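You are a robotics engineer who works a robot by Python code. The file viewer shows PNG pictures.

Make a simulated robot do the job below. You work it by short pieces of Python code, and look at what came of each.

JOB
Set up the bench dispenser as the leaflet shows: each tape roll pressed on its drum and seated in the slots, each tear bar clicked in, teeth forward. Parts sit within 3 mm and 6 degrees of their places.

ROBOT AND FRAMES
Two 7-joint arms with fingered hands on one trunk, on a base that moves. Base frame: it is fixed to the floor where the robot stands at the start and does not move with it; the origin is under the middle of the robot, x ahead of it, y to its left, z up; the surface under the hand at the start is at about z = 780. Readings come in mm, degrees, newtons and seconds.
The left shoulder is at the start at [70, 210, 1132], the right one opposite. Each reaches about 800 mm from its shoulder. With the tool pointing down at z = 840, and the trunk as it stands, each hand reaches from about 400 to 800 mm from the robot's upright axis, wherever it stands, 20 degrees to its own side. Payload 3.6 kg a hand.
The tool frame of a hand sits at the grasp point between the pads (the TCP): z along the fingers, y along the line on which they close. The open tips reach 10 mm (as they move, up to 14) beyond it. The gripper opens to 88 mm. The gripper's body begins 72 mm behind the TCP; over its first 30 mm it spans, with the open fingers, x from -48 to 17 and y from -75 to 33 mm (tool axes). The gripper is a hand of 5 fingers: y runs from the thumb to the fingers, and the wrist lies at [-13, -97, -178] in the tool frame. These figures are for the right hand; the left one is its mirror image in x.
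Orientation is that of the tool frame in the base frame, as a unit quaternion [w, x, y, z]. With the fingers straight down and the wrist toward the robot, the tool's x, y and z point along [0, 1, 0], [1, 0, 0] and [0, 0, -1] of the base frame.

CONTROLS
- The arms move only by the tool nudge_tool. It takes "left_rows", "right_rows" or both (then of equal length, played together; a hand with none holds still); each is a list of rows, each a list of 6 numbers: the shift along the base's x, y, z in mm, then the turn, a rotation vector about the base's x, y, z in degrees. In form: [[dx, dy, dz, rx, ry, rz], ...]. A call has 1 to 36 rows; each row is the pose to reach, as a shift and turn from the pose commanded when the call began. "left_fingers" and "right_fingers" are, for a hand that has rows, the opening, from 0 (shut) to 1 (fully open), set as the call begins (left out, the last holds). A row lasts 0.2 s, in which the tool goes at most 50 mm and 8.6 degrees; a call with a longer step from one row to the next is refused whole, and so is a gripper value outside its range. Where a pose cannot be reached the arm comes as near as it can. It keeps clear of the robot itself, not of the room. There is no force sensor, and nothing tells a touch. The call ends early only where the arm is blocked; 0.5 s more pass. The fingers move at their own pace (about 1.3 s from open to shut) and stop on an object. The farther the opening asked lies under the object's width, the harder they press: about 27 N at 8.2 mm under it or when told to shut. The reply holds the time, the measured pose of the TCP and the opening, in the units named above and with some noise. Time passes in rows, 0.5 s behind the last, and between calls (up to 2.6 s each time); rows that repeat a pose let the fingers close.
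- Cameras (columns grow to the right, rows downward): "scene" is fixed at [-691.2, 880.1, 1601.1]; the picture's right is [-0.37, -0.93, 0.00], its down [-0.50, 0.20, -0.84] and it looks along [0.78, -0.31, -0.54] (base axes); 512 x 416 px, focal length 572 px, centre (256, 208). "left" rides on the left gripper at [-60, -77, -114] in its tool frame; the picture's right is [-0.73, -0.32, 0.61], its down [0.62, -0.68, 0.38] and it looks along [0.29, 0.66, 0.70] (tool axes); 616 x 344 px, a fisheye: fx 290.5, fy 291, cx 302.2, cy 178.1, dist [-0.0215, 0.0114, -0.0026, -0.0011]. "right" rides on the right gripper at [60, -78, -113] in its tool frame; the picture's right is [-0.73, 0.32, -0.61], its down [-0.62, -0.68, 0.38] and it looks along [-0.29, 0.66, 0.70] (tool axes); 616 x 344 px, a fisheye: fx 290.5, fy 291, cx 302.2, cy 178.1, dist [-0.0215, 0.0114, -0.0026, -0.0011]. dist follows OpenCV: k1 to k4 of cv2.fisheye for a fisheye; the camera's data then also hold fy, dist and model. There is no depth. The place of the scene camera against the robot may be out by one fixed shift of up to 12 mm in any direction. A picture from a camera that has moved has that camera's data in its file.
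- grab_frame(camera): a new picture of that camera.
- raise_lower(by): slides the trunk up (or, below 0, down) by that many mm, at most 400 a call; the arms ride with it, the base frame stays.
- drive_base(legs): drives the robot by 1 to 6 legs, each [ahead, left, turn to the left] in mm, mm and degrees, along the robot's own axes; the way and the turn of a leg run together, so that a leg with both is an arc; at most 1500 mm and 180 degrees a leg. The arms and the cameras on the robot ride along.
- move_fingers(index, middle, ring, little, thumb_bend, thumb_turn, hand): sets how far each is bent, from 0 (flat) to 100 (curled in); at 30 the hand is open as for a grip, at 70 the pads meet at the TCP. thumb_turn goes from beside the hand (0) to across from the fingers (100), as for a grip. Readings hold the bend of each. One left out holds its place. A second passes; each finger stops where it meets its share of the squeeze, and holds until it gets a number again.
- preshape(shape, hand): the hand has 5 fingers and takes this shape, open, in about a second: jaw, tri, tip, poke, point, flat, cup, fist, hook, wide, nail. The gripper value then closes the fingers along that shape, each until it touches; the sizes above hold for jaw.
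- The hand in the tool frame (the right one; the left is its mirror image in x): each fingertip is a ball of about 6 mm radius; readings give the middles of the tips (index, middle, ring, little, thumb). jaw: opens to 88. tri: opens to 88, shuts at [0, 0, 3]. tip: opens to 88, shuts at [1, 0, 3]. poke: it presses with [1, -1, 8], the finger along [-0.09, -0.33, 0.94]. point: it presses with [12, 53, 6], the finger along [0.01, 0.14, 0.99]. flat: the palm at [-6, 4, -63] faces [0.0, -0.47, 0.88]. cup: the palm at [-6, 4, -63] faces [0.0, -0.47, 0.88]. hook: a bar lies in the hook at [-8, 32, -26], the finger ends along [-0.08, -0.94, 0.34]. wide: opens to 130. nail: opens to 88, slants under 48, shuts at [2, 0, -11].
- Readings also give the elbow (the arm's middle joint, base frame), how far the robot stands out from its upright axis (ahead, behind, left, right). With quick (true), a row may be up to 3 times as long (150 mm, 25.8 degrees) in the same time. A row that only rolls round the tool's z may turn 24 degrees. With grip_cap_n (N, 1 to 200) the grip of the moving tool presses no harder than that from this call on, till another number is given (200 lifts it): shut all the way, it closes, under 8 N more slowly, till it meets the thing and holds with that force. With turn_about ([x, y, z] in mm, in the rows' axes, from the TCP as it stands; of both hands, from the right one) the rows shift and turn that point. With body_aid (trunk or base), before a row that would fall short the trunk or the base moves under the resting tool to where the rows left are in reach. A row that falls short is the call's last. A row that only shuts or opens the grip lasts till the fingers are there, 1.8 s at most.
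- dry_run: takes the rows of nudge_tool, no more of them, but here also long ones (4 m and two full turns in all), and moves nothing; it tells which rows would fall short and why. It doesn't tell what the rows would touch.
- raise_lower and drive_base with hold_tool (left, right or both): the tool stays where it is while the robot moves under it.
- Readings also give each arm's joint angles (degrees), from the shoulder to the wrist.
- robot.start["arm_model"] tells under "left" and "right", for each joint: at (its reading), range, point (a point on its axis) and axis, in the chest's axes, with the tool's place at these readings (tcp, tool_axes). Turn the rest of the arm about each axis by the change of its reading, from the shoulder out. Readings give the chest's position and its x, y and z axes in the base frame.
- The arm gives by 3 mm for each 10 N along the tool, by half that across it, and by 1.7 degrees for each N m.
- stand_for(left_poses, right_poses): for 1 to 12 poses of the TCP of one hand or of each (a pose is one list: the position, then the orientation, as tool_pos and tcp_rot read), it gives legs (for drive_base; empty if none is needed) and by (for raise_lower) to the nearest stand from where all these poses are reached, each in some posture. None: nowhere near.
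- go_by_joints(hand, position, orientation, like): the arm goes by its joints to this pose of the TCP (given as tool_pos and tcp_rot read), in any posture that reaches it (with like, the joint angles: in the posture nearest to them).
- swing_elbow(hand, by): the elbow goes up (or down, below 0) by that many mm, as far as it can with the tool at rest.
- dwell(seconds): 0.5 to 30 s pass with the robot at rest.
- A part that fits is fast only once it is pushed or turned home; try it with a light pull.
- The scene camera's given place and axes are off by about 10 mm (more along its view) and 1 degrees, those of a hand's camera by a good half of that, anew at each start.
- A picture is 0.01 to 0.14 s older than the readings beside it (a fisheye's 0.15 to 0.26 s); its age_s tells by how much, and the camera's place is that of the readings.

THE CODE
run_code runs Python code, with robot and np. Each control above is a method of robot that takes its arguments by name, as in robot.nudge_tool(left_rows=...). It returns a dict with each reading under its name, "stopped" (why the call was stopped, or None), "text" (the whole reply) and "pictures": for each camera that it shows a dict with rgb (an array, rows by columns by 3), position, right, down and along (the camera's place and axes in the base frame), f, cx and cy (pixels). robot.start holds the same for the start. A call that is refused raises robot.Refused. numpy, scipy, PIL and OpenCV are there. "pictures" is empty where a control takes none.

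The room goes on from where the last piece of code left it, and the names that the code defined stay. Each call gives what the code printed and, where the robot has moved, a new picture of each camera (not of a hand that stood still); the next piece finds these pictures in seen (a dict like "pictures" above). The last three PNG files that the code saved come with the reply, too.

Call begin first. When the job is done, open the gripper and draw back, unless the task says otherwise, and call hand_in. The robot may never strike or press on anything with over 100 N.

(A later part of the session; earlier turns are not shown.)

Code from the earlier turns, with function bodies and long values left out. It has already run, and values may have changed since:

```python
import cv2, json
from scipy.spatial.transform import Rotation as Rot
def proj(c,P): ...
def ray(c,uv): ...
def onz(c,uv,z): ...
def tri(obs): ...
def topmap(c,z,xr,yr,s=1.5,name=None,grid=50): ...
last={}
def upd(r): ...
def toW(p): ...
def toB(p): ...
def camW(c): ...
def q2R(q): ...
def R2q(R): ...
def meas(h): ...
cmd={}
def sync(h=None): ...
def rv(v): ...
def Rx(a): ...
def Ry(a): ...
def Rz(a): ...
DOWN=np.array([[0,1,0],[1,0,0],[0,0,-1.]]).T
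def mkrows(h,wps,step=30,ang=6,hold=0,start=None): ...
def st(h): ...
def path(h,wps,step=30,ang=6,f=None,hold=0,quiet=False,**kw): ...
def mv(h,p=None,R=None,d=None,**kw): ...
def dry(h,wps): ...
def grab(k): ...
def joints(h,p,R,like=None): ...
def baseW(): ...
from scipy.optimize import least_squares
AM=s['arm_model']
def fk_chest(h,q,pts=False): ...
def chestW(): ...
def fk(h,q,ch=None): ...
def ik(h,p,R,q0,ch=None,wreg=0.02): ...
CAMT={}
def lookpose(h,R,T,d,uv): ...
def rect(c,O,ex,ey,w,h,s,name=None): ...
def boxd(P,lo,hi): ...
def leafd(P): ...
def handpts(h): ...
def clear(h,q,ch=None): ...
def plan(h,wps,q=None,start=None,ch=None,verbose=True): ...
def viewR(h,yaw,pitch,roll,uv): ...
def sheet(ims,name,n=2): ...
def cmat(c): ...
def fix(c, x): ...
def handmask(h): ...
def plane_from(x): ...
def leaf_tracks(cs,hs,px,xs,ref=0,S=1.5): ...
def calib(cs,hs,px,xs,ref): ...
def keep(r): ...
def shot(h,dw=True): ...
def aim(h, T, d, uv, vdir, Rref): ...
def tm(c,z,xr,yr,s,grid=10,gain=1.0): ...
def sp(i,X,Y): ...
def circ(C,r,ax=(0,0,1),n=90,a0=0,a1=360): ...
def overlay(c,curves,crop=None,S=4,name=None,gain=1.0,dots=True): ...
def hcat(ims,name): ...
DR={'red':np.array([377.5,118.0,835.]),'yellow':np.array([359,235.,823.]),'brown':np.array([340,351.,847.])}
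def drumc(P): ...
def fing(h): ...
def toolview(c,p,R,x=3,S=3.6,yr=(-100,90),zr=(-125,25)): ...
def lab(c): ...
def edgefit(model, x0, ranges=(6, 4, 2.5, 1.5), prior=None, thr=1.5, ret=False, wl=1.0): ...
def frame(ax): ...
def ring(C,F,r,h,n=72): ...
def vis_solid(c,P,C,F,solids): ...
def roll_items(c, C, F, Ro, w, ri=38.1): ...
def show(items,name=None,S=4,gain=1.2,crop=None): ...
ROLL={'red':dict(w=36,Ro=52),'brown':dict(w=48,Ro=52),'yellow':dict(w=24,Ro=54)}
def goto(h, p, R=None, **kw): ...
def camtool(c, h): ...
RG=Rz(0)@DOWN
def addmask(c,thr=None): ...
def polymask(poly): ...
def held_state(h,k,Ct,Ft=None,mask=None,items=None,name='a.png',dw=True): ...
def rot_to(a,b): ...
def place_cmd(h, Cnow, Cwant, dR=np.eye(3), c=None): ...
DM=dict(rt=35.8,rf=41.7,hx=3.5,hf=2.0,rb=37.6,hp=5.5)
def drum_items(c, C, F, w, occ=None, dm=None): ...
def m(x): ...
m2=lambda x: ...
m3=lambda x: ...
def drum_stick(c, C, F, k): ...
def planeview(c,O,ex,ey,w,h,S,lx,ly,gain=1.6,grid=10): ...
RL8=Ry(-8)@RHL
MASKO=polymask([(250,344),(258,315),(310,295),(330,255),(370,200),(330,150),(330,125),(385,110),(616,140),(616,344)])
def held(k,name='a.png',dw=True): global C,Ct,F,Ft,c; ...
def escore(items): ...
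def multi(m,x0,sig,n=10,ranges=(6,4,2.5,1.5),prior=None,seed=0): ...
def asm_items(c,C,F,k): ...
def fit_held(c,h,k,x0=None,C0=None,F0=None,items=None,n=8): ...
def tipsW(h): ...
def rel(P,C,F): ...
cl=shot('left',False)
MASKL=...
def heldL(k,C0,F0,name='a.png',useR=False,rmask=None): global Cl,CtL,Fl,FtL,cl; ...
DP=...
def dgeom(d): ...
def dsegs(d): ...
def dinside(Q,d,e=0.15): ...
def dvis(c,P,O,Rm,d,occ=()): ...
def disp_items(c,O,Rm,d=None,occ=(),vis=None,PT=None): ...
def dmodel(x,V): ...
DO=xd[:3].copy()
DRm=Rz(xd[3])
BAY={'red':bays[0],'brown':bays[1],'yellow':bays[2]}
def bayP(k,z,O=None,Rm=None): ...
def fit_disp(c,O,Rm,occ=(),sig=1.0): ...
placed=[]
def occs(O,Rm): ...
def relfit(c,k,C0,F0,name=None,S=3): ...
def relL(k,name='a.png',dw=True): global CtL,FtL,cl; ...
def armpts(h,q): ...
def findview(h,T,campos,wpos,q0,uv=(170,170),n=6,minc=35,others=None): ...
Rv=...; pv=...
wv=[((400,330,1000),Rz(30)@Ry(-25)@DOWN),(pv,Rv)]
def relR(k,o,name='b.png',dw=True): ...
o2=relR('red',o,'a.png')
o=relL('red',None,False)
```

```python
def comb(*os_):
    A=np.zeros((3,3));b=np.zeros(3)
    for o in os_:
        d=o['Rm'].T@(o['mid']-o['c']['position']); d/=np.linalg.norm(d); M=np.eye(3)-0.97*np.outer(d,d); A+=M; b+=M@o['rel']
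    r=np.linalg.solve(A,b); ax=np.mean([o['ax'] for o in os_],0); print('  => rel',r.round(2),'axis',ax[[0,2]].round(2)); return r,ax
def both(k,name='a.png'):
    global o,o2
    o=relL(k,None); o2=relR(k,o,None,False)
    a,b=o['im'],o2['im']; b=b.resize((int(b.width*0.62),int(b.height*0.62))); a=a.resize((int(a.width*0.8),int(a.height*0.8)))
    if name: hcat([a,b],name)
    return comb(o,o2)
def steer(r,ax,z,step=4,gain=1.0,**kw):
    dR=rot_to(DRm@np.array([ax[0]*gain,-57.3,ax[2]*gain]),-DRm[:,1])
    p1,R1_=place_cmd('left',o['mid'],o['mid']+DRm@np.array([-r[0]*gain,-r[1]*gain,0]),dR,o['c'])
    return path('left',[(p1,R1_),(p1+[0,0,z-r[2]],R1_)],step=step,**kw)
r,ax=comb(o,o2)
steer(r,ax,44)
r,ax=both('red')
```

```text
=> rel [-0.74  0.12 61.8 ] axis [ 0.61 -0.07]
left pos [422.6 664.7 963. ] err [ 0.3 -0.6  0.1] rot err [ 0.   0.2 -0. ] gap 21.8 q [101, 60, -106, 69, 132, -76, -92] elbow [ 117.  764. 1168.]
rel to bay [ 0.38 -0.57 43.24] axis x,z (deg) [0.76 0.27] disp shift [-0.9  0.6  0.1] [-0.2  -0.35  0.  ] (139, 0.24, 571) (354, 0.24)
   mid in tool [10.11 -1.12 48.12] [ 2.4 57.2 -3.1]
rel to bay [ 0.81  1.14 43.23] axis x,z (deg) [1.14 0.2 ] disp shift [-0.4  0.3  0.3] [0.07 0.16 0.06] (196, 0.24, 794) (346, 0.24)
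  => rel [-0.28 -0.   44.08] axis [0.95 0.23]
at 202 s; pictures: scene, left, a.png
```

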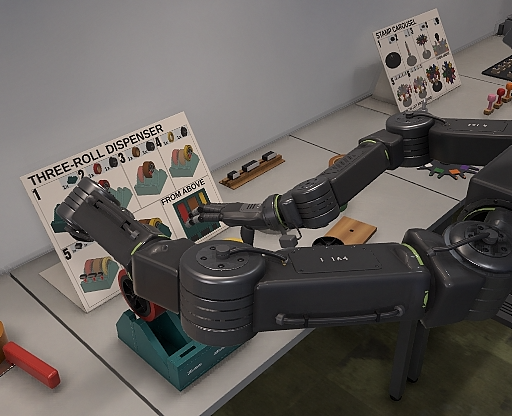

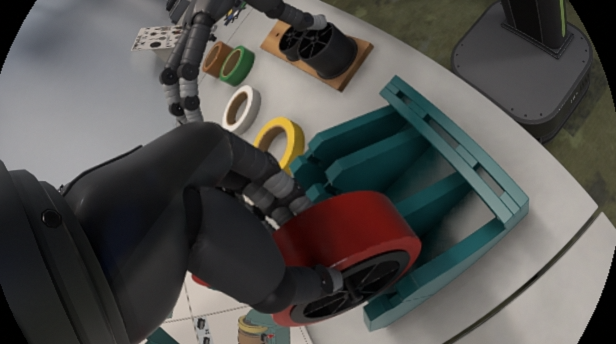

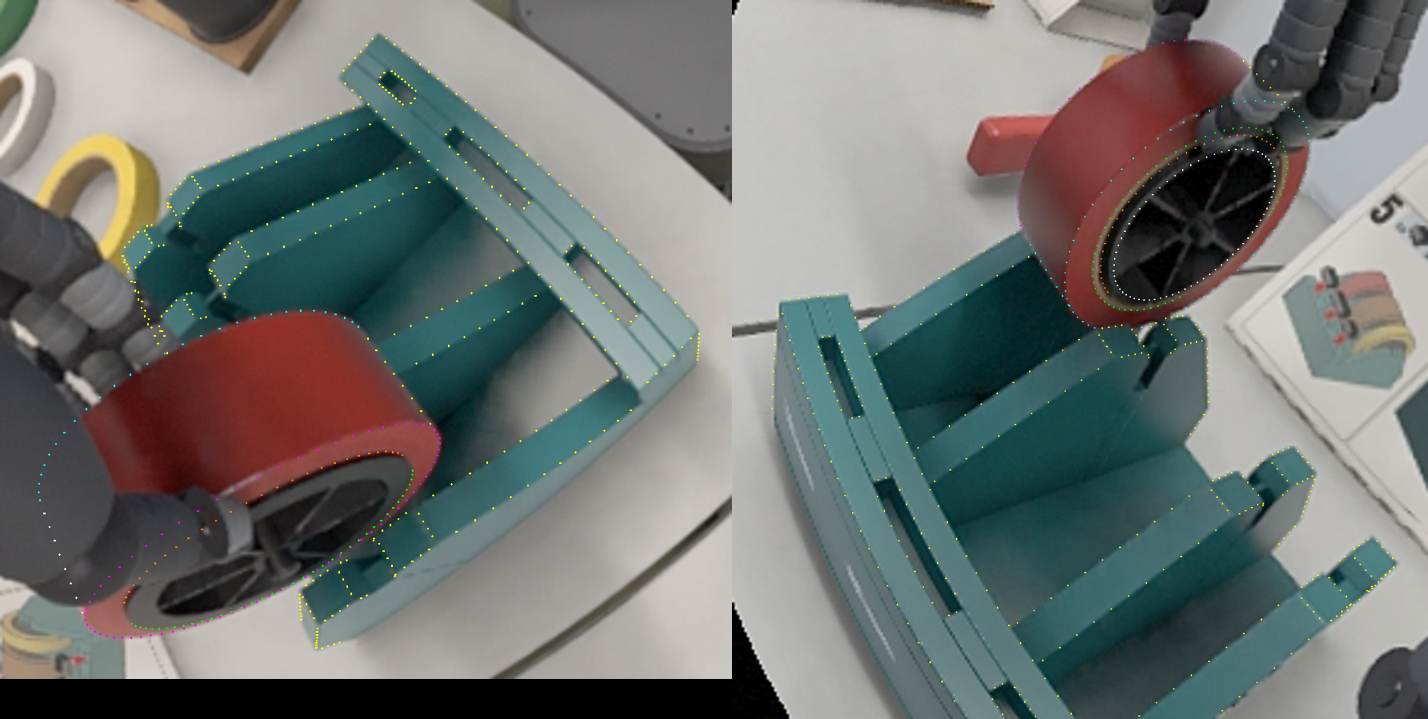

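```python
steer(r,ax,30,step=2)
r,ax=both('red')
```

```text
left pos [421.9 666.  948.5] err [-0.6  0.6 -0.4] rot err [0. 0. 0.] gap 21.8 q [99, 60, -106, 69, 132, -76, -94] elbow [ 119.  763. 1163.]
rel to bay [ 0.13 -0.48 28.63] axis x,z (deg) [-0.18  0.16] disp shift [-1.3  1.  -0.2] [-0.16 -0.14  0.02] (106, 0.2, 471) (340, 0.24)
   mid in tool [10.12 -1.09 48.22] [ 2.4 57.2 -3.1]
rel to bay [ 0.65  1.26 28.56] axis x,z (deg) [0.11 0.11] disp shift [-0.4  0.3  0.3] [0.07 0.15 0.05] (169, 0.25, 709) (342, 0.24)
  => rel [-0.51  0.09 29.52] axis [-0.04  0.13]
at 205 s; pictures: scene, left, a.png
```

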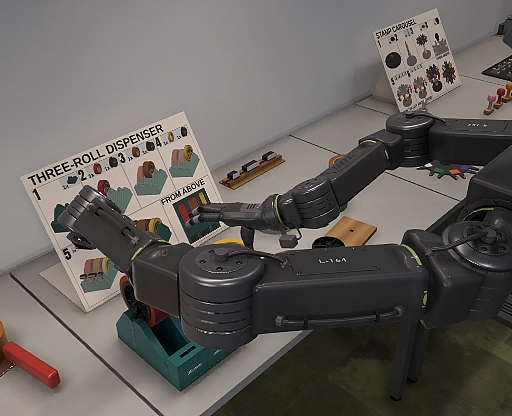

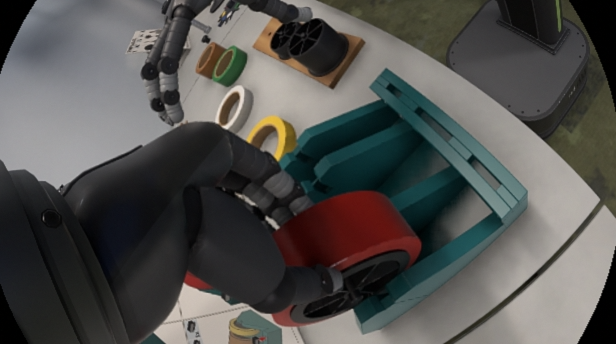

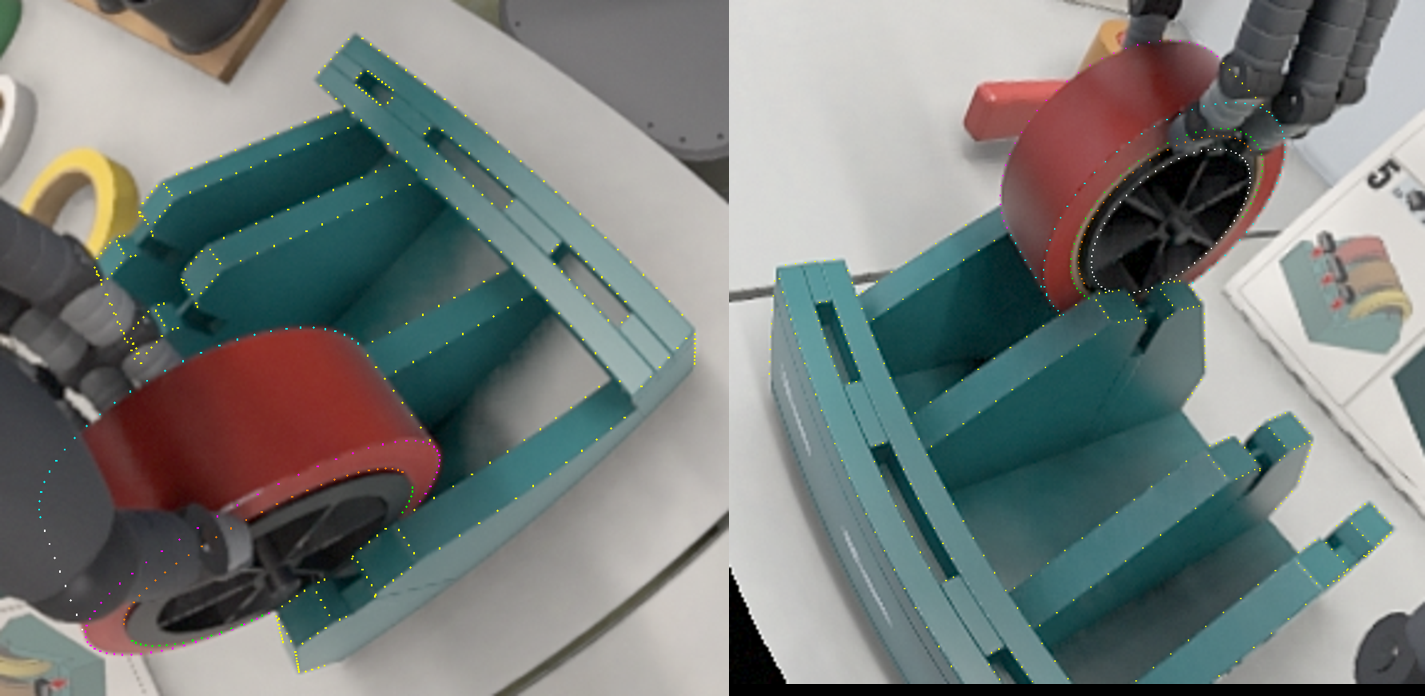

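```python
steer(r,ax,3,step=3.5,gain=0.7)
r,ax=both('red',None)
if abs(r[2]-3)<1.5 and np.abs(r[:2]).max()<1.2:
    steer(r,ax,-12,step=2,gain=0.7)
    r,ax=both('red')
```

```text
left pos [423.5 664.3 922. ] err [ 0.6 -1.  -0.3] rot err [-0.   0.1  0.1] gap 21.8 q [95, 59, -106, 68, 131, -73, -96] elbow [ 124.  760. 1150.]
rel to bay [ 0.82 -1.35  2.5 ] axis x,z (deg) [-0.22 -0.04] disp shift [-0.9  1.3 -1.4] [-0.14 -0.19  0.05] (89, 0.2, 361) (327, 0.24)
   mid in tool [10.07 -1.1  48.36] [ 2.4 57.2 -2.9]
rel to bay [1.57 0.59 2.11] axis x,z (deg) [ 0.02 -0.09] disp shift [-0.4  0.3  0.3] [0.08 0.15 0.06] (130, 0.29, 500) (337, 0.24)
  => rel [ 0.18 -0.76  3.42] axis [-0.1  -0.06]
left pos [422.7 666.  907.2] err [-0.   0.2  0.3] rot err [0.  0.1 0. ] gap 21.7 q [93, 59, -105, 68, 131, -72, -97] elbow [ 123.  759. 1146.]
rel to bay [  0.74  -0.46 -11.97] axis x,z (deg) [-0.26 -0.27] disp shift [-1.   1.6 -1. ] [-0.15 -0.31  0.06] (75, 0.25, 305) (309, 0.24)
   mid in tool [10.45 -1.27 48.32] [ 2.3 57.2 -2.7]
rel to bay [  2.46   2.02 -13.54] axis x,z (deg) [-0.08  0.2 ] disp shift [-0.4  0.3  0.3] [0.1  0.11 0.05] (104, 0.29, 388) (340, 0.25)
  => rel [  0.29   0.02 -11.38] axis [-0.17 -0.03]
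at 210 s; pictures: scene, left, a.png
```

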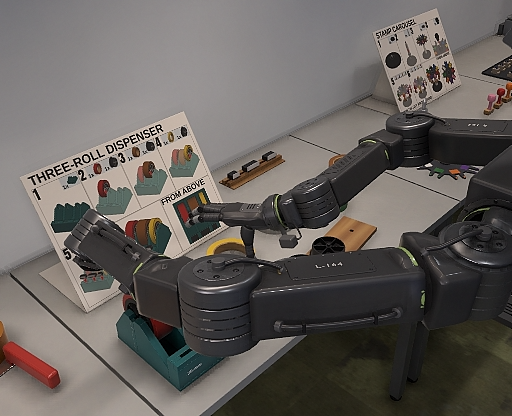

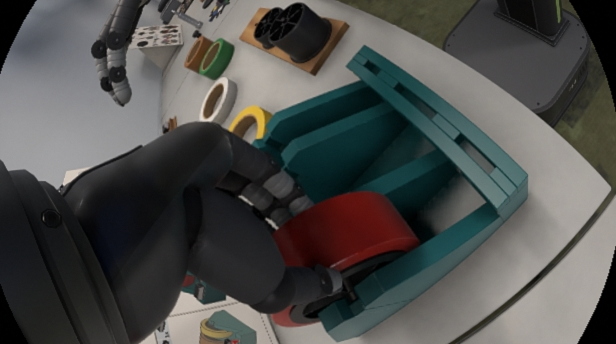

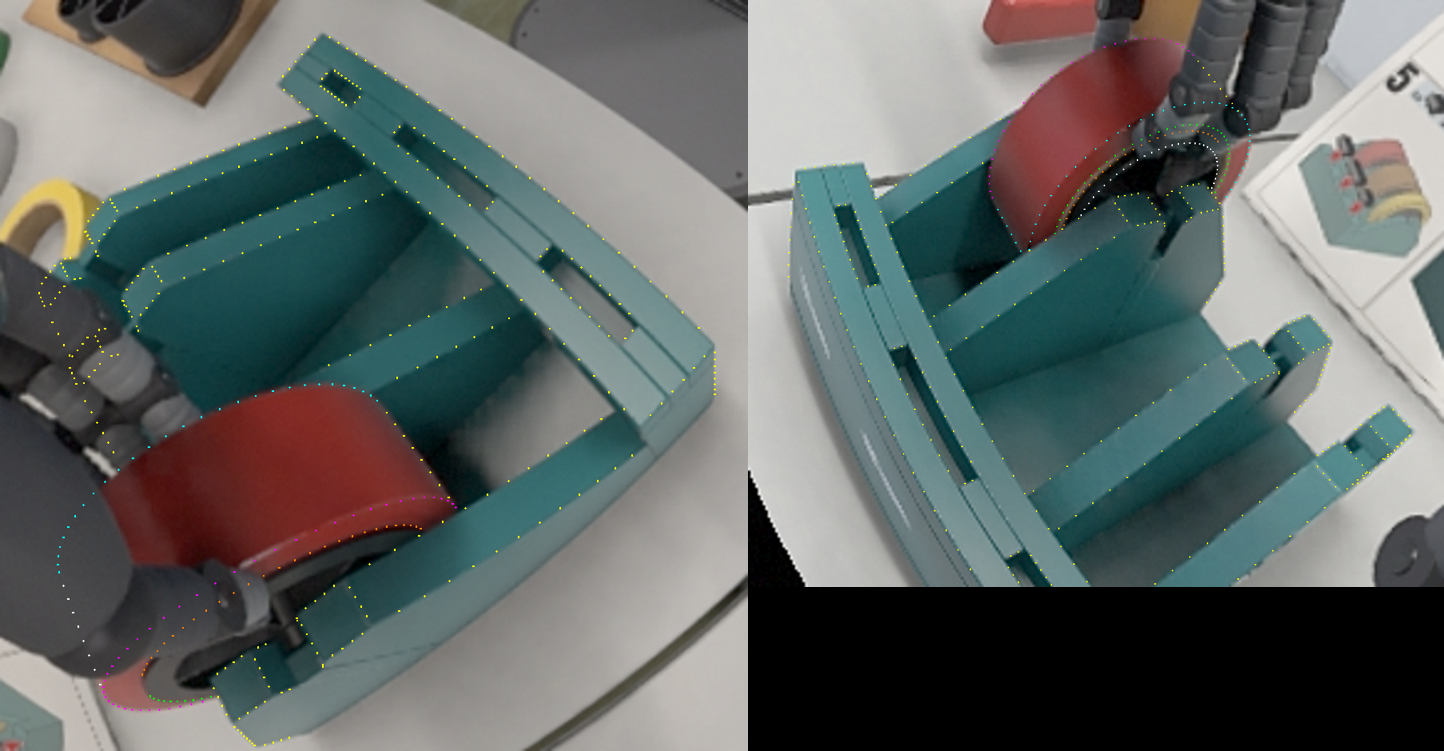

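```python
for dz in(-5,-3,-3):
    mv('left',d=(-0.05,0,dz),step=1.7)
    r,ax=both('red',None)
mv('left',d=(0,0,-2),step=1.7)
r,ax=both('red')
```

```text
left pos [422.8 666.5 901.6] err [ 0.1  0.7 -0.3] rot err [-0.   0.  -0.1] gap 21.7 q [92, 59, -105, 67, 132, -71, -98] elbow [ 125.  757. 1142.]
rel to bay [  0.91   0.33 -17.66] axis x,z (deg) [-0.35 -0.5 ] disp shift [-0.5  0.5 -1.5] [-0.14 -0.18  0.06] (72, 0.21, 277) (294, 0.24)
   mid in tool [10.21 -1.22 48.59] [ 2.2 57.2 -2.5]
rel to bay [  2.38   2.44 -18.89] axis x,z (deg) [0.12 0.75] disp shift [-0.4  0.3  0.2] [0.1  0.1  0.05] (90, 0.24, 332) (339, 0.24)
  => rel [  0.52   0.76 -17.05] axis [-0.12  0.12]
left pos [423.4 666.9 899. ] err [0.7 1.1 0.1] rot err [0.  0.1 0. ] gap 21.7 q [92, 59, -105, 67, 132, -71, -98] elbow [ 124.  758. 1139.]
rel to bay [  0.85  -0.03 -20.08] axis x,z (deg) [-0.36 -0.44] disp shift [-0.5  1.2 -2. ] [-0.18 -0.26  0.09] (68, 0.2, 285) (304, 0.24)
   mid in tool [10.38 -1.28 48.44] [ 2.2 57.2 -2.6]
rel to bay [  4.52   4.05 -22.32] axis x,z (deg) [-0.28 -0.92] disp shift [-0.4  0.3  0.4] [0.16 0.04 0.05] (83, 0.23, 319) (340, 0.24)
  => rel [  0.41   0.71 -18.71] axis [-0.32 -0.68]
left pos [422.1 664.7 897.7] err [-0.5 -1.1  1.8] rot err [-0.2 -0.1  0. ] gap 21.6 q [92, 59, -105, 67, 132, -71, -98] elbow [ 121.  761. 1140.]
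rel to bay [  0.9   -0.38 -20.67] axis x,z (deg) [-0.55 -0.15] disp shift [-0.1  0.3  0.3] [-0.18 -0.2   0.14] (71, 0.19, 290) (303, 0.25)
   mid in tool [11.   -1.49 48.19] [ 1.8 57.2 -2.7]
rel to bay [  2.37   1.85 -22.26] axis x,z (deg) [-0.07  1.11] disp shift [-0.4  0.3  0.3] [0.12 0.1  0.06] (82, 0.26, 311) (339, 0.24)
  => rel [  0.47   0.05 -20.2 ] axis [-0.31  0.48]
left pos [421.9 664.7 897.4] err [-0.7 -1.1  3.5] rot err [-0.3 -0.3 -0. ] gap 21.7 q [92, 59, -105, 67, 132, -71, -98] elbow [ 124.  760. 1140.]
rel to bay [  0.97  -0.4  -20.8 ] axis x,z (deg) [-0.47 -0.19] disp shift [-0.9  0.6  0.3] [-0.19 -0.22 -0.05] (68, 0.24, 273) (302, 0.24)
   mid in tool [11.17 -1.59 48.05] [ 1.9 57.2 -2.6]
rel to bay [  2.28   1.72 -22.13] axis x,z (deg) [-0.08  1.18] disp shift [ 0.9 -0.8  0. ] [0.15 0.07 0.02] (83, 0.24, 309) (340, 0.24)
  => rel [  0.51   0.06 -20.24] axis [-0.27  0.5 ]
at 215 s; pictures: scene, left, a.png
```

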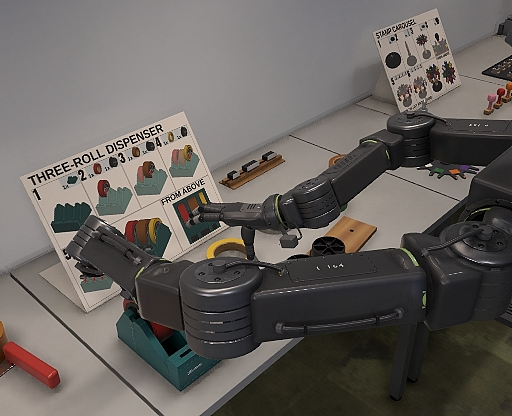

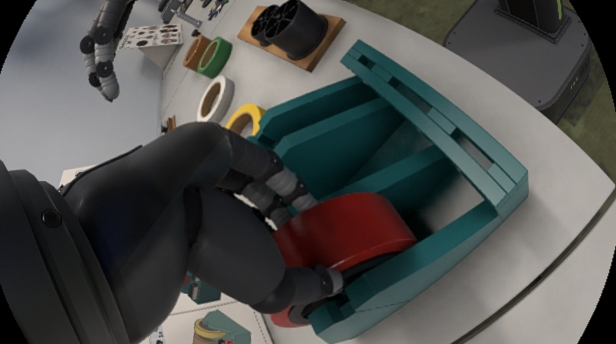

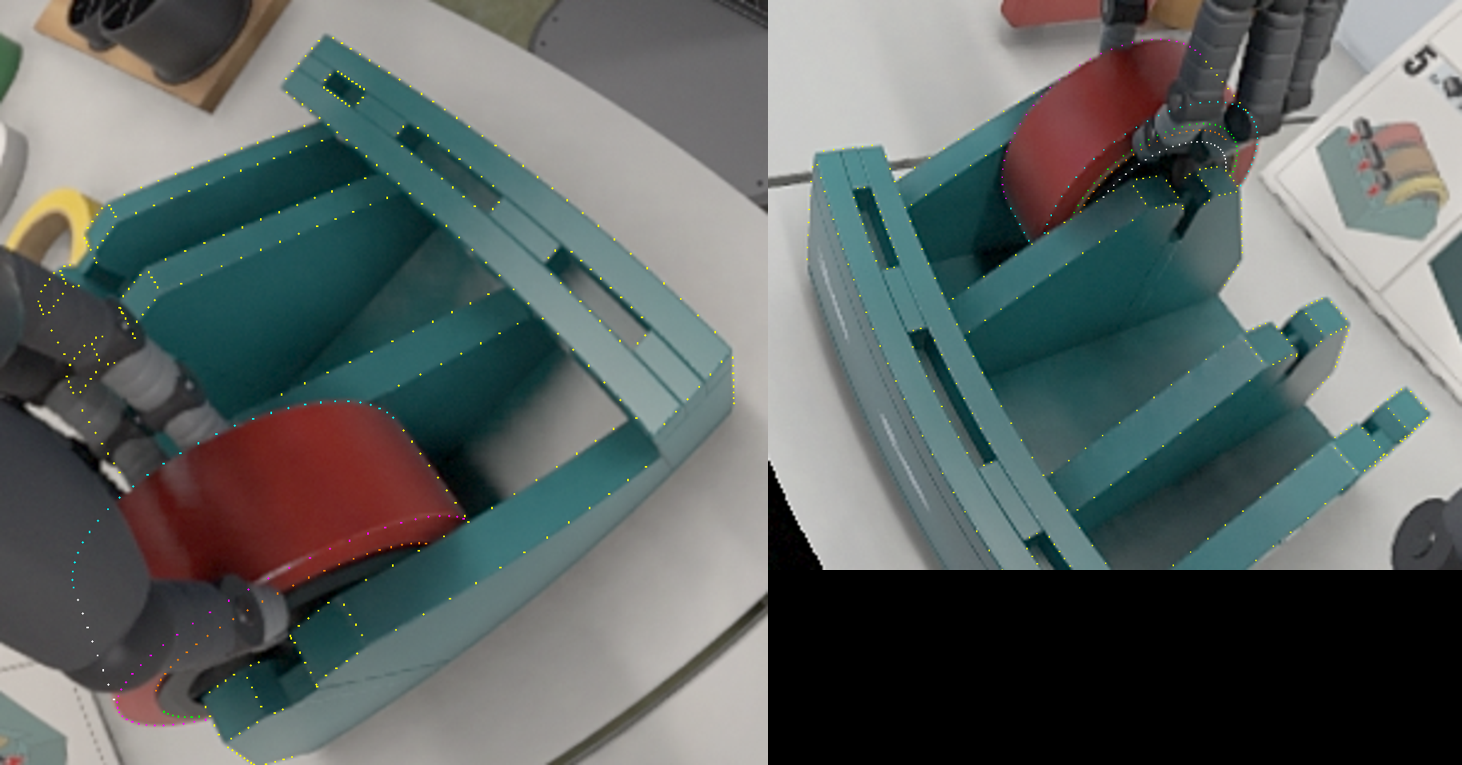

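```python
mv('left',d=(0,0,-2.5),step=1.7,hold=1)
mv('left',d=(0,0,5.5),step=2)
mv('left',d=(0,0,0),f=42/88,hold=3); fing('left')
mv('left',d=(0,0,20),step=5)
mv('left',d=(0,0,40),step=14)
placed=[]
cl=shot('left'); cl['mask']=MASKL
o=relfit(cl,'red',o['C'],o['F']); cr=shot('right',False); cr['mask']=MASKO; o2=relfit(cr,'red',o['C'],o['F']); comb(o,o2)
hcat([o['im'],o2['im']],'a.png'); placed=['red']
```

```text
left pos [421.1 664.7 896.3] err [-1.5 -1.1  4.9] rot err [-0.3 -0.4 -0. ] gap 21.9 q [91, 59, -105, 67, 132, -71, -98] elbow [ 124.  760. 1140.]
left pos [423.3 666.4 899. ] err [0.7 0.6 2.1] rot err [-0.2 -0.1  0. ] gap 21.6 q [92, 59, -105, 67, 131, -71, -98] elbow [ 124.  760. 1140.]
left pos [422.2 665.1 896.5] err [-0.4 -0.7 -0.4] rot err [-0.  -0.1 -0.1] gap 42.0 q [91, 59, -105, 67, 131, -71, -98] elbow [ 124.  760. 1140.]
left gap 42.0 bend [51.0, 51.0, 51.0, 51.0, 51.0, 100.0] tips [[-5.2, 26.5, 4.0], [9.1, 26.8, 2.4], [22.8, 26.9, 0.2], [35.5, 29.0, -10.6], [-0.1, -29.3, 3.1]]
left pos [421.8 666.5 916.5] err [-0.8  0.7 -0.4] rot err [-0.  -0.1 -0.2] gap 41.6 q [93, 60, -104, 68, 130, -73, -96] elbow [ 123.  760. 1149.]
left pos [422.3 665.4 955.6] err [-0.2 -0.4 -1.3] rot err [-0.  -0.1 -0.1] gap 41.9 q [96, 60, -101, 68, 129, -77, -93] elbow [ 119.  762. 1165.]
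rel to bay [  0.39  -0.31 -20.92] axis x,z (deg) [0.   0.03] disp shift [-0.4  0.6  0.3] [-0.15 -0.2  -0.  ] (111, 0.21, 453) (370, 0.24)
rel to bay [  4.51   4.12 -23.08] axis x,z (deg) [ 0.15 -0.41] disp shift [ 0.8 -0.9  0.2] [0.13 0.08 0.02] (162, 0.22, 631) (340, 0.24)
  => rel [ -0.03   0.45 -19.08] axis [ 0.08 -0.19]
at 222 s; pictures: scene, left, a.png
```

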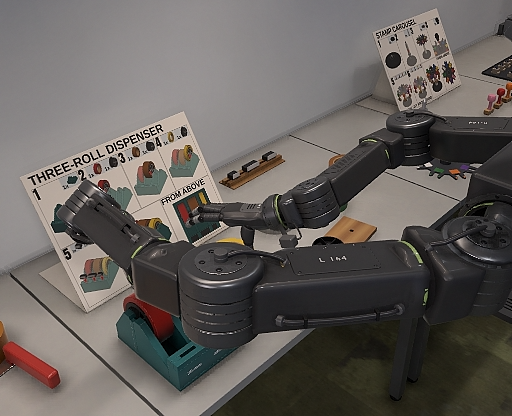

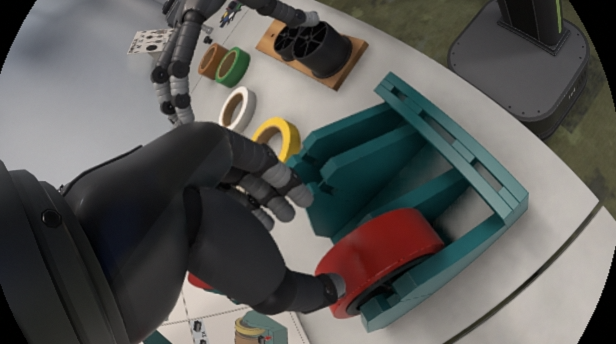

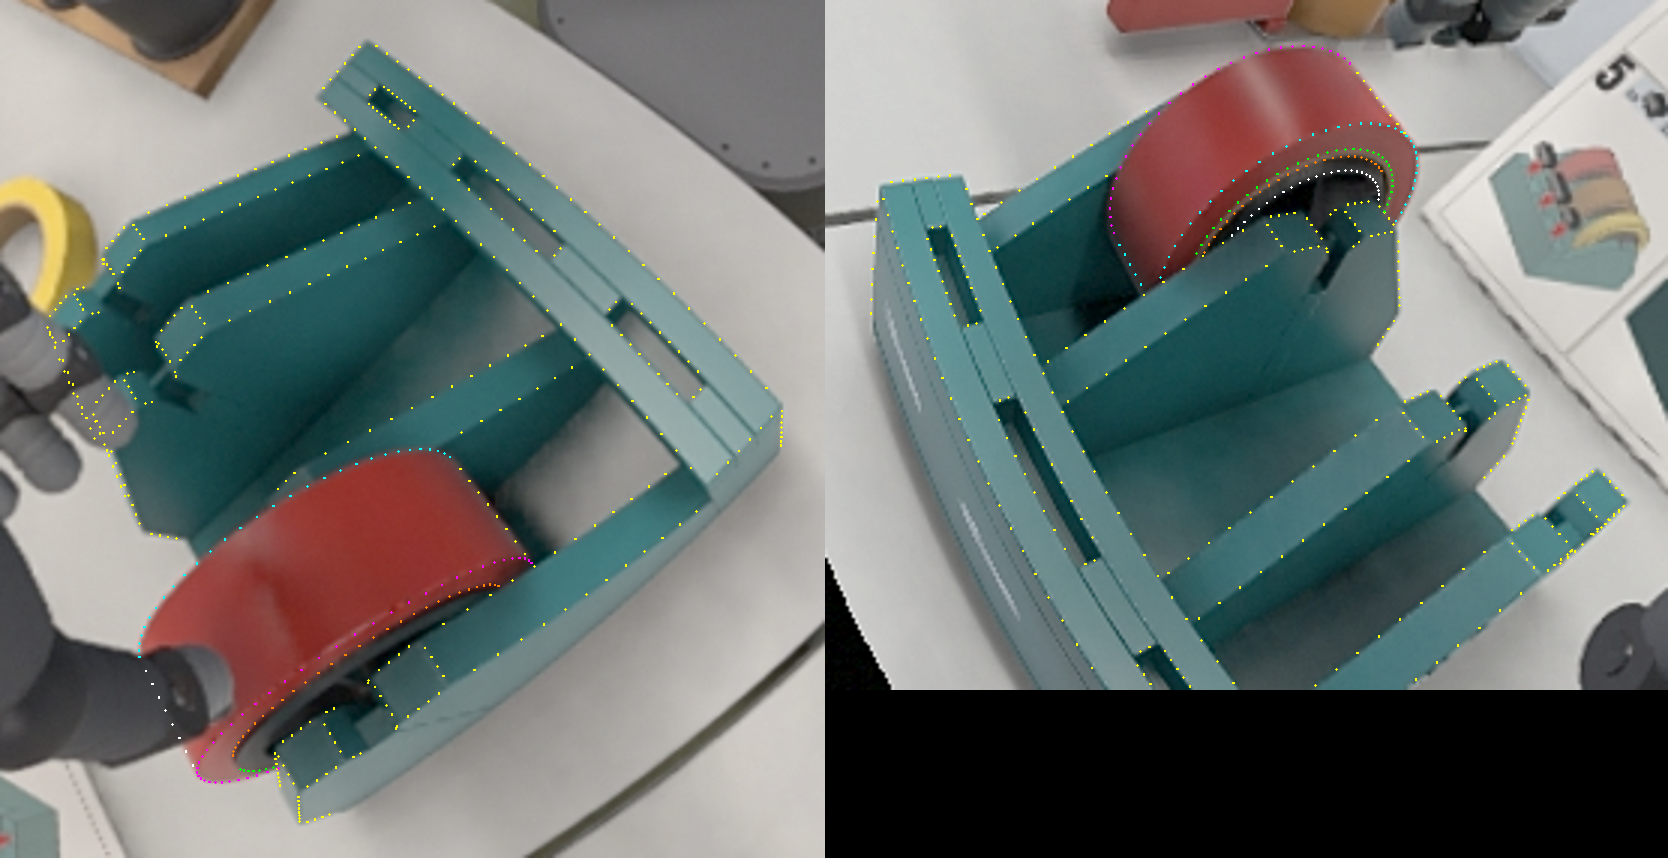

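```python
ROLL['red']['Ro']=51.2; ROLL['brown']['Ro']=52.3
Cb=np.array([546.5,-97.3,828.]); pg=Cb-RG@np.array([-2.5,2,-11.])
wv=[((400,330,1000),Rz(30)@Ry(-25)@DOWN),((480,30,960),RG),(pg+[0,0,45],RG)]
plan('right',wv+[(pg,RG)])
path('right',wv[:2],step=35)
mv('left',(410,560,1075),RL8,f=76/88)
goto('right',*wv[2],step=25)
c=shot('right'); c['mask']=MASKO
C,F,info,it=fit_held(c,'right','brown',C0=Cb,F0=np.eye(3)); print(C,F[:,2]*57.3,info); show(it,'a.png',S=3)
p,R=camtool(c,'right'); print('in tool',R.T@(C-p))
```

```text
[ 400.  330. 1000.] q [  95.   32. -101.  119. -153.   56.  -98.] err 0.0 {}
[480.  30. 960.] q [  99.   55. -105.   95. -113.   55. -130.] err 0.0 {}
[544. -95. 862.] q [  81.   49.  -97.   57.  -96.   39. -167.] err 0.0 {'rolls': 19}
[544. -95. 817.] q [  76.   46.  -96.   52.  -95.   34. -169.] err 0.0 {'table': 27, 'rolls': -10}
right pos [478.3  30.4 962.6] err [-1.7  0.4  2.6] rot err [-0.2  0.  -0.4] gap 129.8 q [92, 56, -95, 96, -116, 60, -131] elbow [ 137. -147. 1161.]
left pos [ 411.   560.5 1074.4] err [ 1.   0.5 -0.6] rot err [-0.1  0.  -0.1] gap 76.4 q [106, 58, -96, 83, 128, -77, -68] elbow [ 125.  755. 1204.]
right pos [545.8 -95.8 862. ] err [-0.5 -0.8  2.3] rot err [-0.4 -0.2 -0.2] gap 129.8 q [79, 49, -94, 58, -99, 40, -166] elbow [ 161. -121. 1109.]
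[546.84 -97.59 828.03] [-0.81  0.35 57.29] (173, 0.46, 617)
in tool [-1.47 -0.32 34.66]
at 231 s; pictures: scene, right, left, a.png
```

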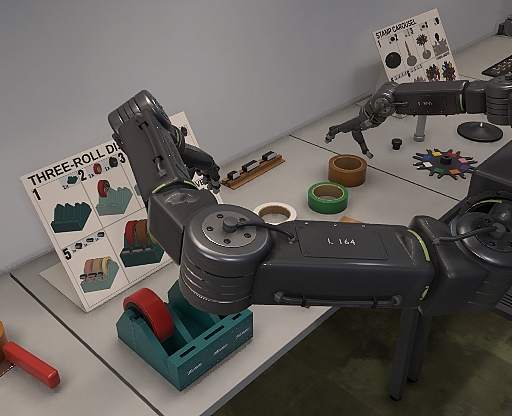

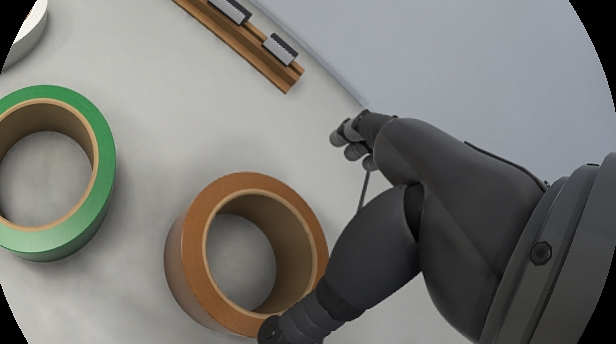

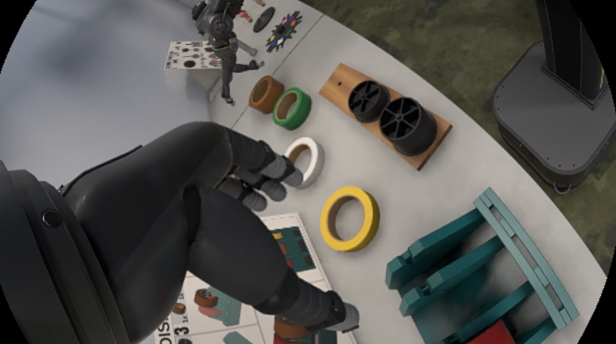

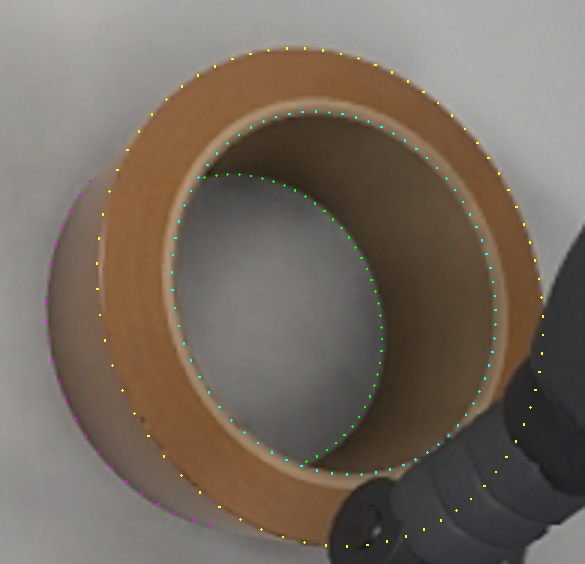

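```python
def descend_to(Ct_now,R,want):
    d=R@(Ct_now-np.asarray(want,float)); p0=cmd['right'][0]
    return path('right',[(p0+[d[0],d[1],-10],None,10),(p0+d,None,8)])
descend_to(R.T@(C-p),R,(-2.5,1.5,-10))
mv('right',d=(0,0,0),f=0.0,hold=4,grip_cap_n=20); fing('right')
Ct=np.array([-2.5,0.5,-8.]); Ft=RG.T@np.eye(3)
mv('right',d=(0,0,22),step=5)
c,C,F,Ct,Ft=held_state('right','brown',Ct,Ft,items=lambda c,C,F:roll_items(c,C,F,52.3,48,37.9)); fing('right')
```

```text
right pos [543.6 -94.3 817.4] err [-0.9  0.   2.4] rot err [-0.4  0.  -0.2] gap 129.8 q [74, 46, -94, 54, -98, 35, -167] elbow [ 167. -113. 1089.]
right pos [542.4 -95.2 820.2] err [-2.2 -0.8  5.2] rot err [-0.4  0.  -0.1] gap 96.6 q [74, 46, -94, 53, -98, 35, -168] elbow [ 166. -114. 1087.]
right gap 96.6 bend [24.0, 26.0, 28.0, 32.0, 13.0, 97.0] tips [[4.8, 57.1, -1.8], [-9.8, 55.9, 0.7], [-23.2, 52.5, -1.2], [-35.3, 45.0, -15.2], [0.5, -56.9, -1.8]]
right pos [543.6 -93.6 838.2] err [-0.9  0.8  1.2] rot err [-0.4 -0.2 -0.2] gap 96.1 q [77, 48, -94, 57, -100, 37, -166] elbow [ 164. -117. 1102.]
roll top [544.54 -97.31 847.37] axis [-0.9  2.  57.3] in tool [-2.56 -0.98 -7.95] [  1.5  -0.9 -57.3] (118, 0.31, 392)
right gap 96.1 bend [25.0, 26.0, 28.0, 32.0, 11.0, 97.0] tips [[6.3, 56.8, -0.2], [-8.7, 56.3, 1.0], [-23.2, 52.5, -1.2], [-35.3, 45.0, -15.2], [-0.6, -58.9, -2.5]]
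at 237 s; pictures: scene, right, a.png
```

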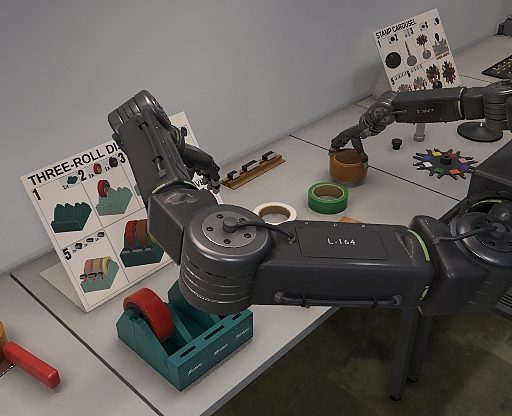

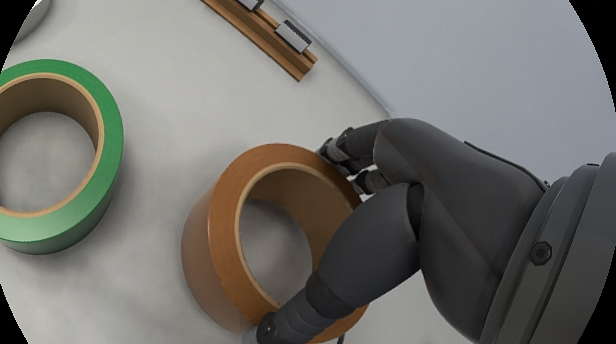

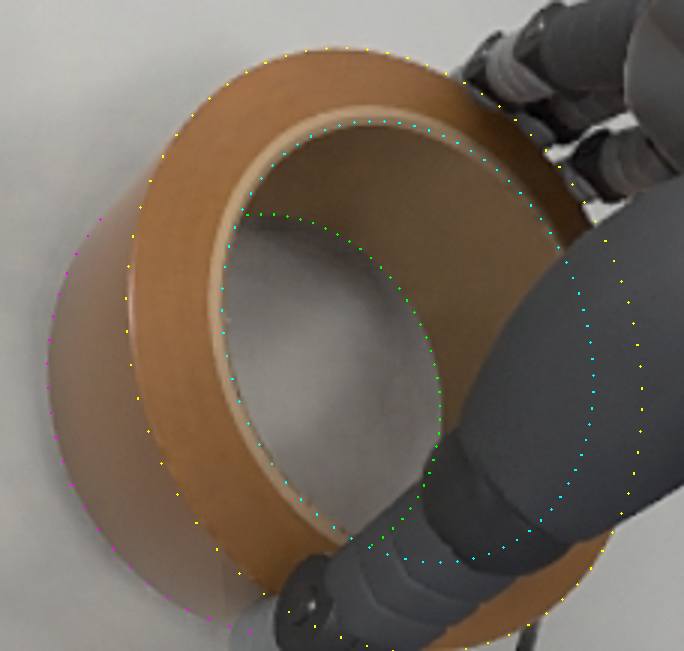

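```python
def bare_items(c,C,F,k,Ro=None):
    w=ROLL[k]['w'];Ro=Ro or ROLL[k]['Ro']; out=[]
    cl_=F.T@(c['position']-C); t=np.linspace(0,2*np.pi,72,endpoint=False); facing=(cl_[0]*np.cos(t)+cl_[1]*np.sin(t)); A=np.ones(72,bool)
    for r,h,v in((Ro,0,A),(41.0,0,A),(38.0,0,A),(Ro,-w,facing>Ro)):
        P,T=ring(C,F,r,h); out.append((c,P,T,v))
    P,T=ring(C,F,38.0,-w); q=(P-C)@F; f_=w/(cl_[2]+w); e=q[:,:2]+(cl_[:2]-q[:,:2])*f_
    out.append((c,P,T,np.hypot(e[:,0],e[:,1])<36.5))
    D=np.hypot(cl_[0],cl_[1]); a0=np.arctan2(cl_[1],cl_[0]); da=np.arccos(min(Ro/D,1)); hs_=np.linspace(-w+3,-3,8)
    for a in(a0-da,a0+da):
        P=C+np.c_[np.full(8,Ro*np.cos(a)),np.full(8,Ro*np.sin(a)),hs_]@F.T; out.append((c,P,np.tile(F[:,2],(8,1)),np.ones(8,bool)))
    return out
m=lambda x: bare_items(c,C+x[:3],F@rv([x[3],x[4],0]),'brown',x[5]); x,info=edgefit(m,[0,0,0,0,0,52.3],ranges=(3,2,1.5)); print(x,info)
ROLL['brown']['Ro']=float(x[5])
def heldb(k,name='a.png',dw=True):
    global c,C,F,Ct,Ft
    c,C,F,Ct,Ft=held_state('right',k,Ct,Ft,items=lambda c,C,F:bare_items(c,C,F,k),name=name,dw=dw); fing('right')
heldb('brown',None,False)
dR=rot_to(F[:,2],(0,0,1))
p1,R1_=place_cmd('right',C,(545,-97,918),dR,c); p2,R2_=place_cmd('right',C,(339.5,350.5,916),Rz(15)@dR,c)
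plan('right',[(p1,R1_),(p2,R2_),(p2-[0,0,85],R2_)])
path('right',[(p1,R1_,15),(p2,R2_,22)])
heldb('brown',None)
def fit_drum(k,z0):
    w=ROLL[k]['w']; occ=(C,F,[(36.5,ROLL[k]['Ro']+2,-w-1.5,1.5)]); x0=np.r_[DR[k][:2],z0]
    V=[v for _,_,_,v in drum_items(c,x0,np.eye(3),w,occ)]
    def m(x):
        return [(c,*ring(x,np.eye(3),r,h),v) for (r,h),v in zip(((DM['rt'],0),(DM['rf'],-w-4)),V)]
    x,info=edgefit(m,x0,ranges=(5,3,2,1.5),prior=lambda x:(x[2:]-z0)/0.7); print('drum',x,info,'roll bottom',C-F[:,2]*w)
    overlay(c,[P[v] for _,P,T,v in m(x)+bare_items(c,C,F,k) if v.any()]+[circ(x+[0,0,5.5],3.5,n=12)],S=4,gain=1.7,name='a.png'); return x
xd_=fit_drum('brown',843.2)
```

```text
[ 1.01 -0.62 -0.88  0.18  0.51 52.83] (156, 0.29)
roll top [545.58 -97.92 846.42] axis [-0.4  1.8 57.3] in tool [-3.16  0.06 -7.  ] [  1.4  -0.4 -57.3] (158, 0.27, 540)
right gap 96.1 bend [25.0, 26.0, 28.0, 32.0, 11.0, 97.0] tips [[6.3, 56.8, -0.2], [-8.7, 56.3, 1.0], [-23.2, 52.5, -1.2], [-35.3, 45.0, -15.2], [-0.6, -58.9, -2.5]]
[544. -93. 909.] q [  85.   51.  -95.   61.  -95.   45. -167.] err 0.0 {'rolls': 31}
[338. 354. 907.] q [ 105.   11. -118.  111. -126.   60.  -78.] err 0.0 {'drums': 46}
[338. 354. 822.] q [  91.   10. -120.  105. -140.   61.  -76.] err 0.0 {'table': 31, 'drums': -10}
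right pos [337.5 354.6 908.9] err [-0.   0.4  2.2] rot err [-0.5  0.1 -0.3] gap 95.7 q [97, 16, -109, 112, -129, 69, -85] elbow [ 241.   33. 1178.]
roll top [337.38 350.63 915.43] axis [ 0.7 -1.3 57.3] in tool [-2.89 -1.56 -6.37] [ -0.1  -0.3 -57.3] (160, 0.35, 627)
right gap 95.7 bend [27.0, 27.0, 29.0, 32.0, 7.0, 97.0] tips [[5.0, 55.1, -0.3], [-9.6, 54.4, 1.8], [-22.8, 50.3, -0.4], [-35.3, 45.0, -15.2], [-0.7, -59.8, -2.8]]
drum [339.93 351.17 844.67] (39, 0.02) roll bottom [336.78 351.73 867.45]
at 245 s; pictures: scene, right, a.png
```

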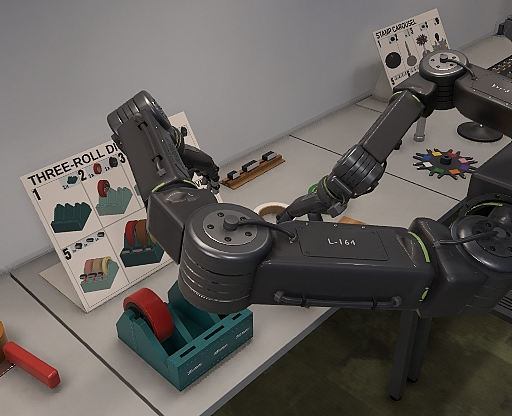

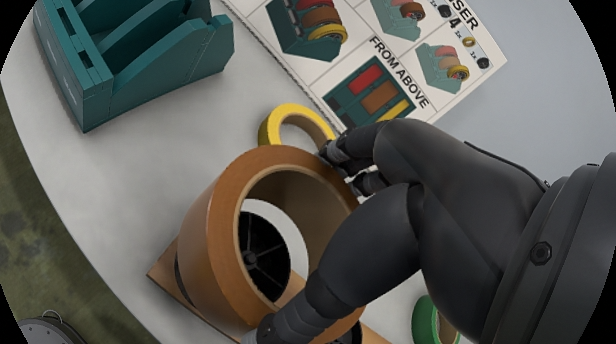

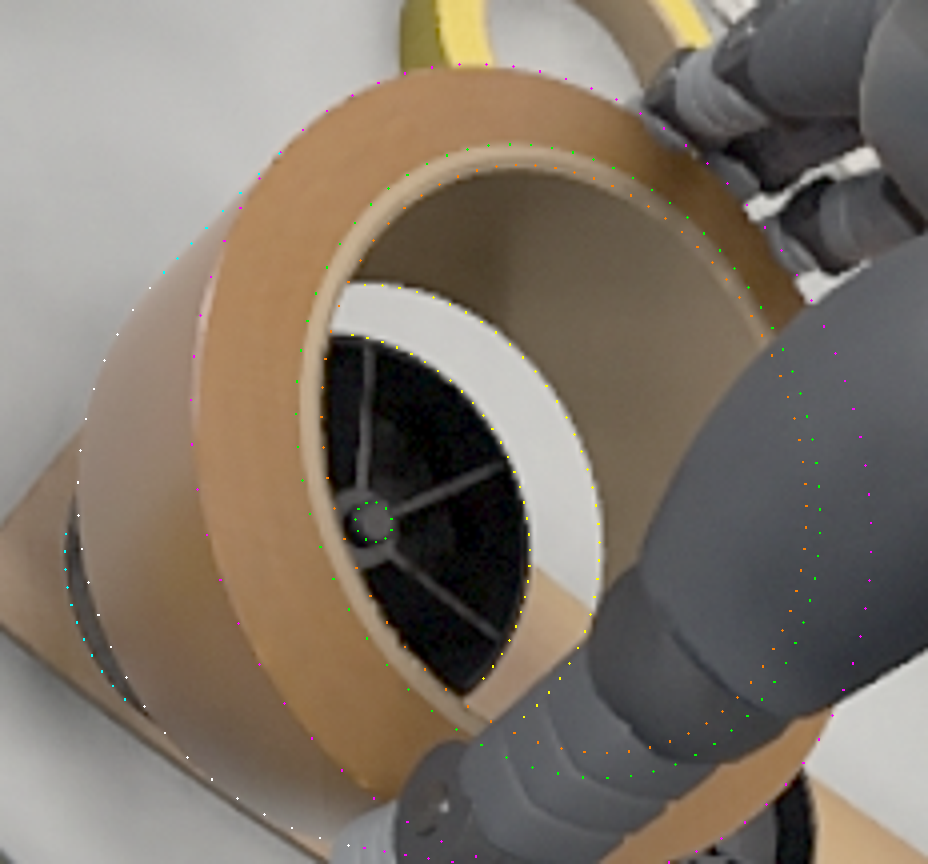

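```python
cl=shot('left',False); cl['mask']=polymask([(0,344),(0,140),(60,170),(135,130),(220,115),(290,150),(308,180),(300,205),(280,222),(300,270),(360,300),(360,330),(300,344)])
Cl,Fl,info,it=fit_held(cl,'left','brown',C0=C,F0=F,items=lambda c,C,F:bare_items(c,C,F,'brown')); print(Cl,Fl[:,2]*57.3,info,'bottom',Cl-Fl[:,2]*48)
show(it,'a.png',S=9,gain=1.4)
m=lambda x: bare_items(c,C+x[:3],F@rv([x[3],x[4],0]),'brown',x[5]); x,info=multi(m,[0,0,0,0,0,52.5],np.array([1,1,1,1,1,.3]),ranges=(3,2,1.5)); print(x,info,(F@rv([x[3],x[4],0]))[:,2]*57.3)
show(m(x),'b.png',S=4.5,gain=1.1);
```

```text
[336.09 347.57 911.85] [ 1.42 -0.41 57.28] (272, 0.26, 971) bottom [334.9  347.91 863.86]
[ 0.34 -0.06 -0.3  -0.06  0.12 52.99] (159, 0.36, 631) [ 0.82 -1.22 57.28]
at 245 s; pictures: a.png, b.png
```

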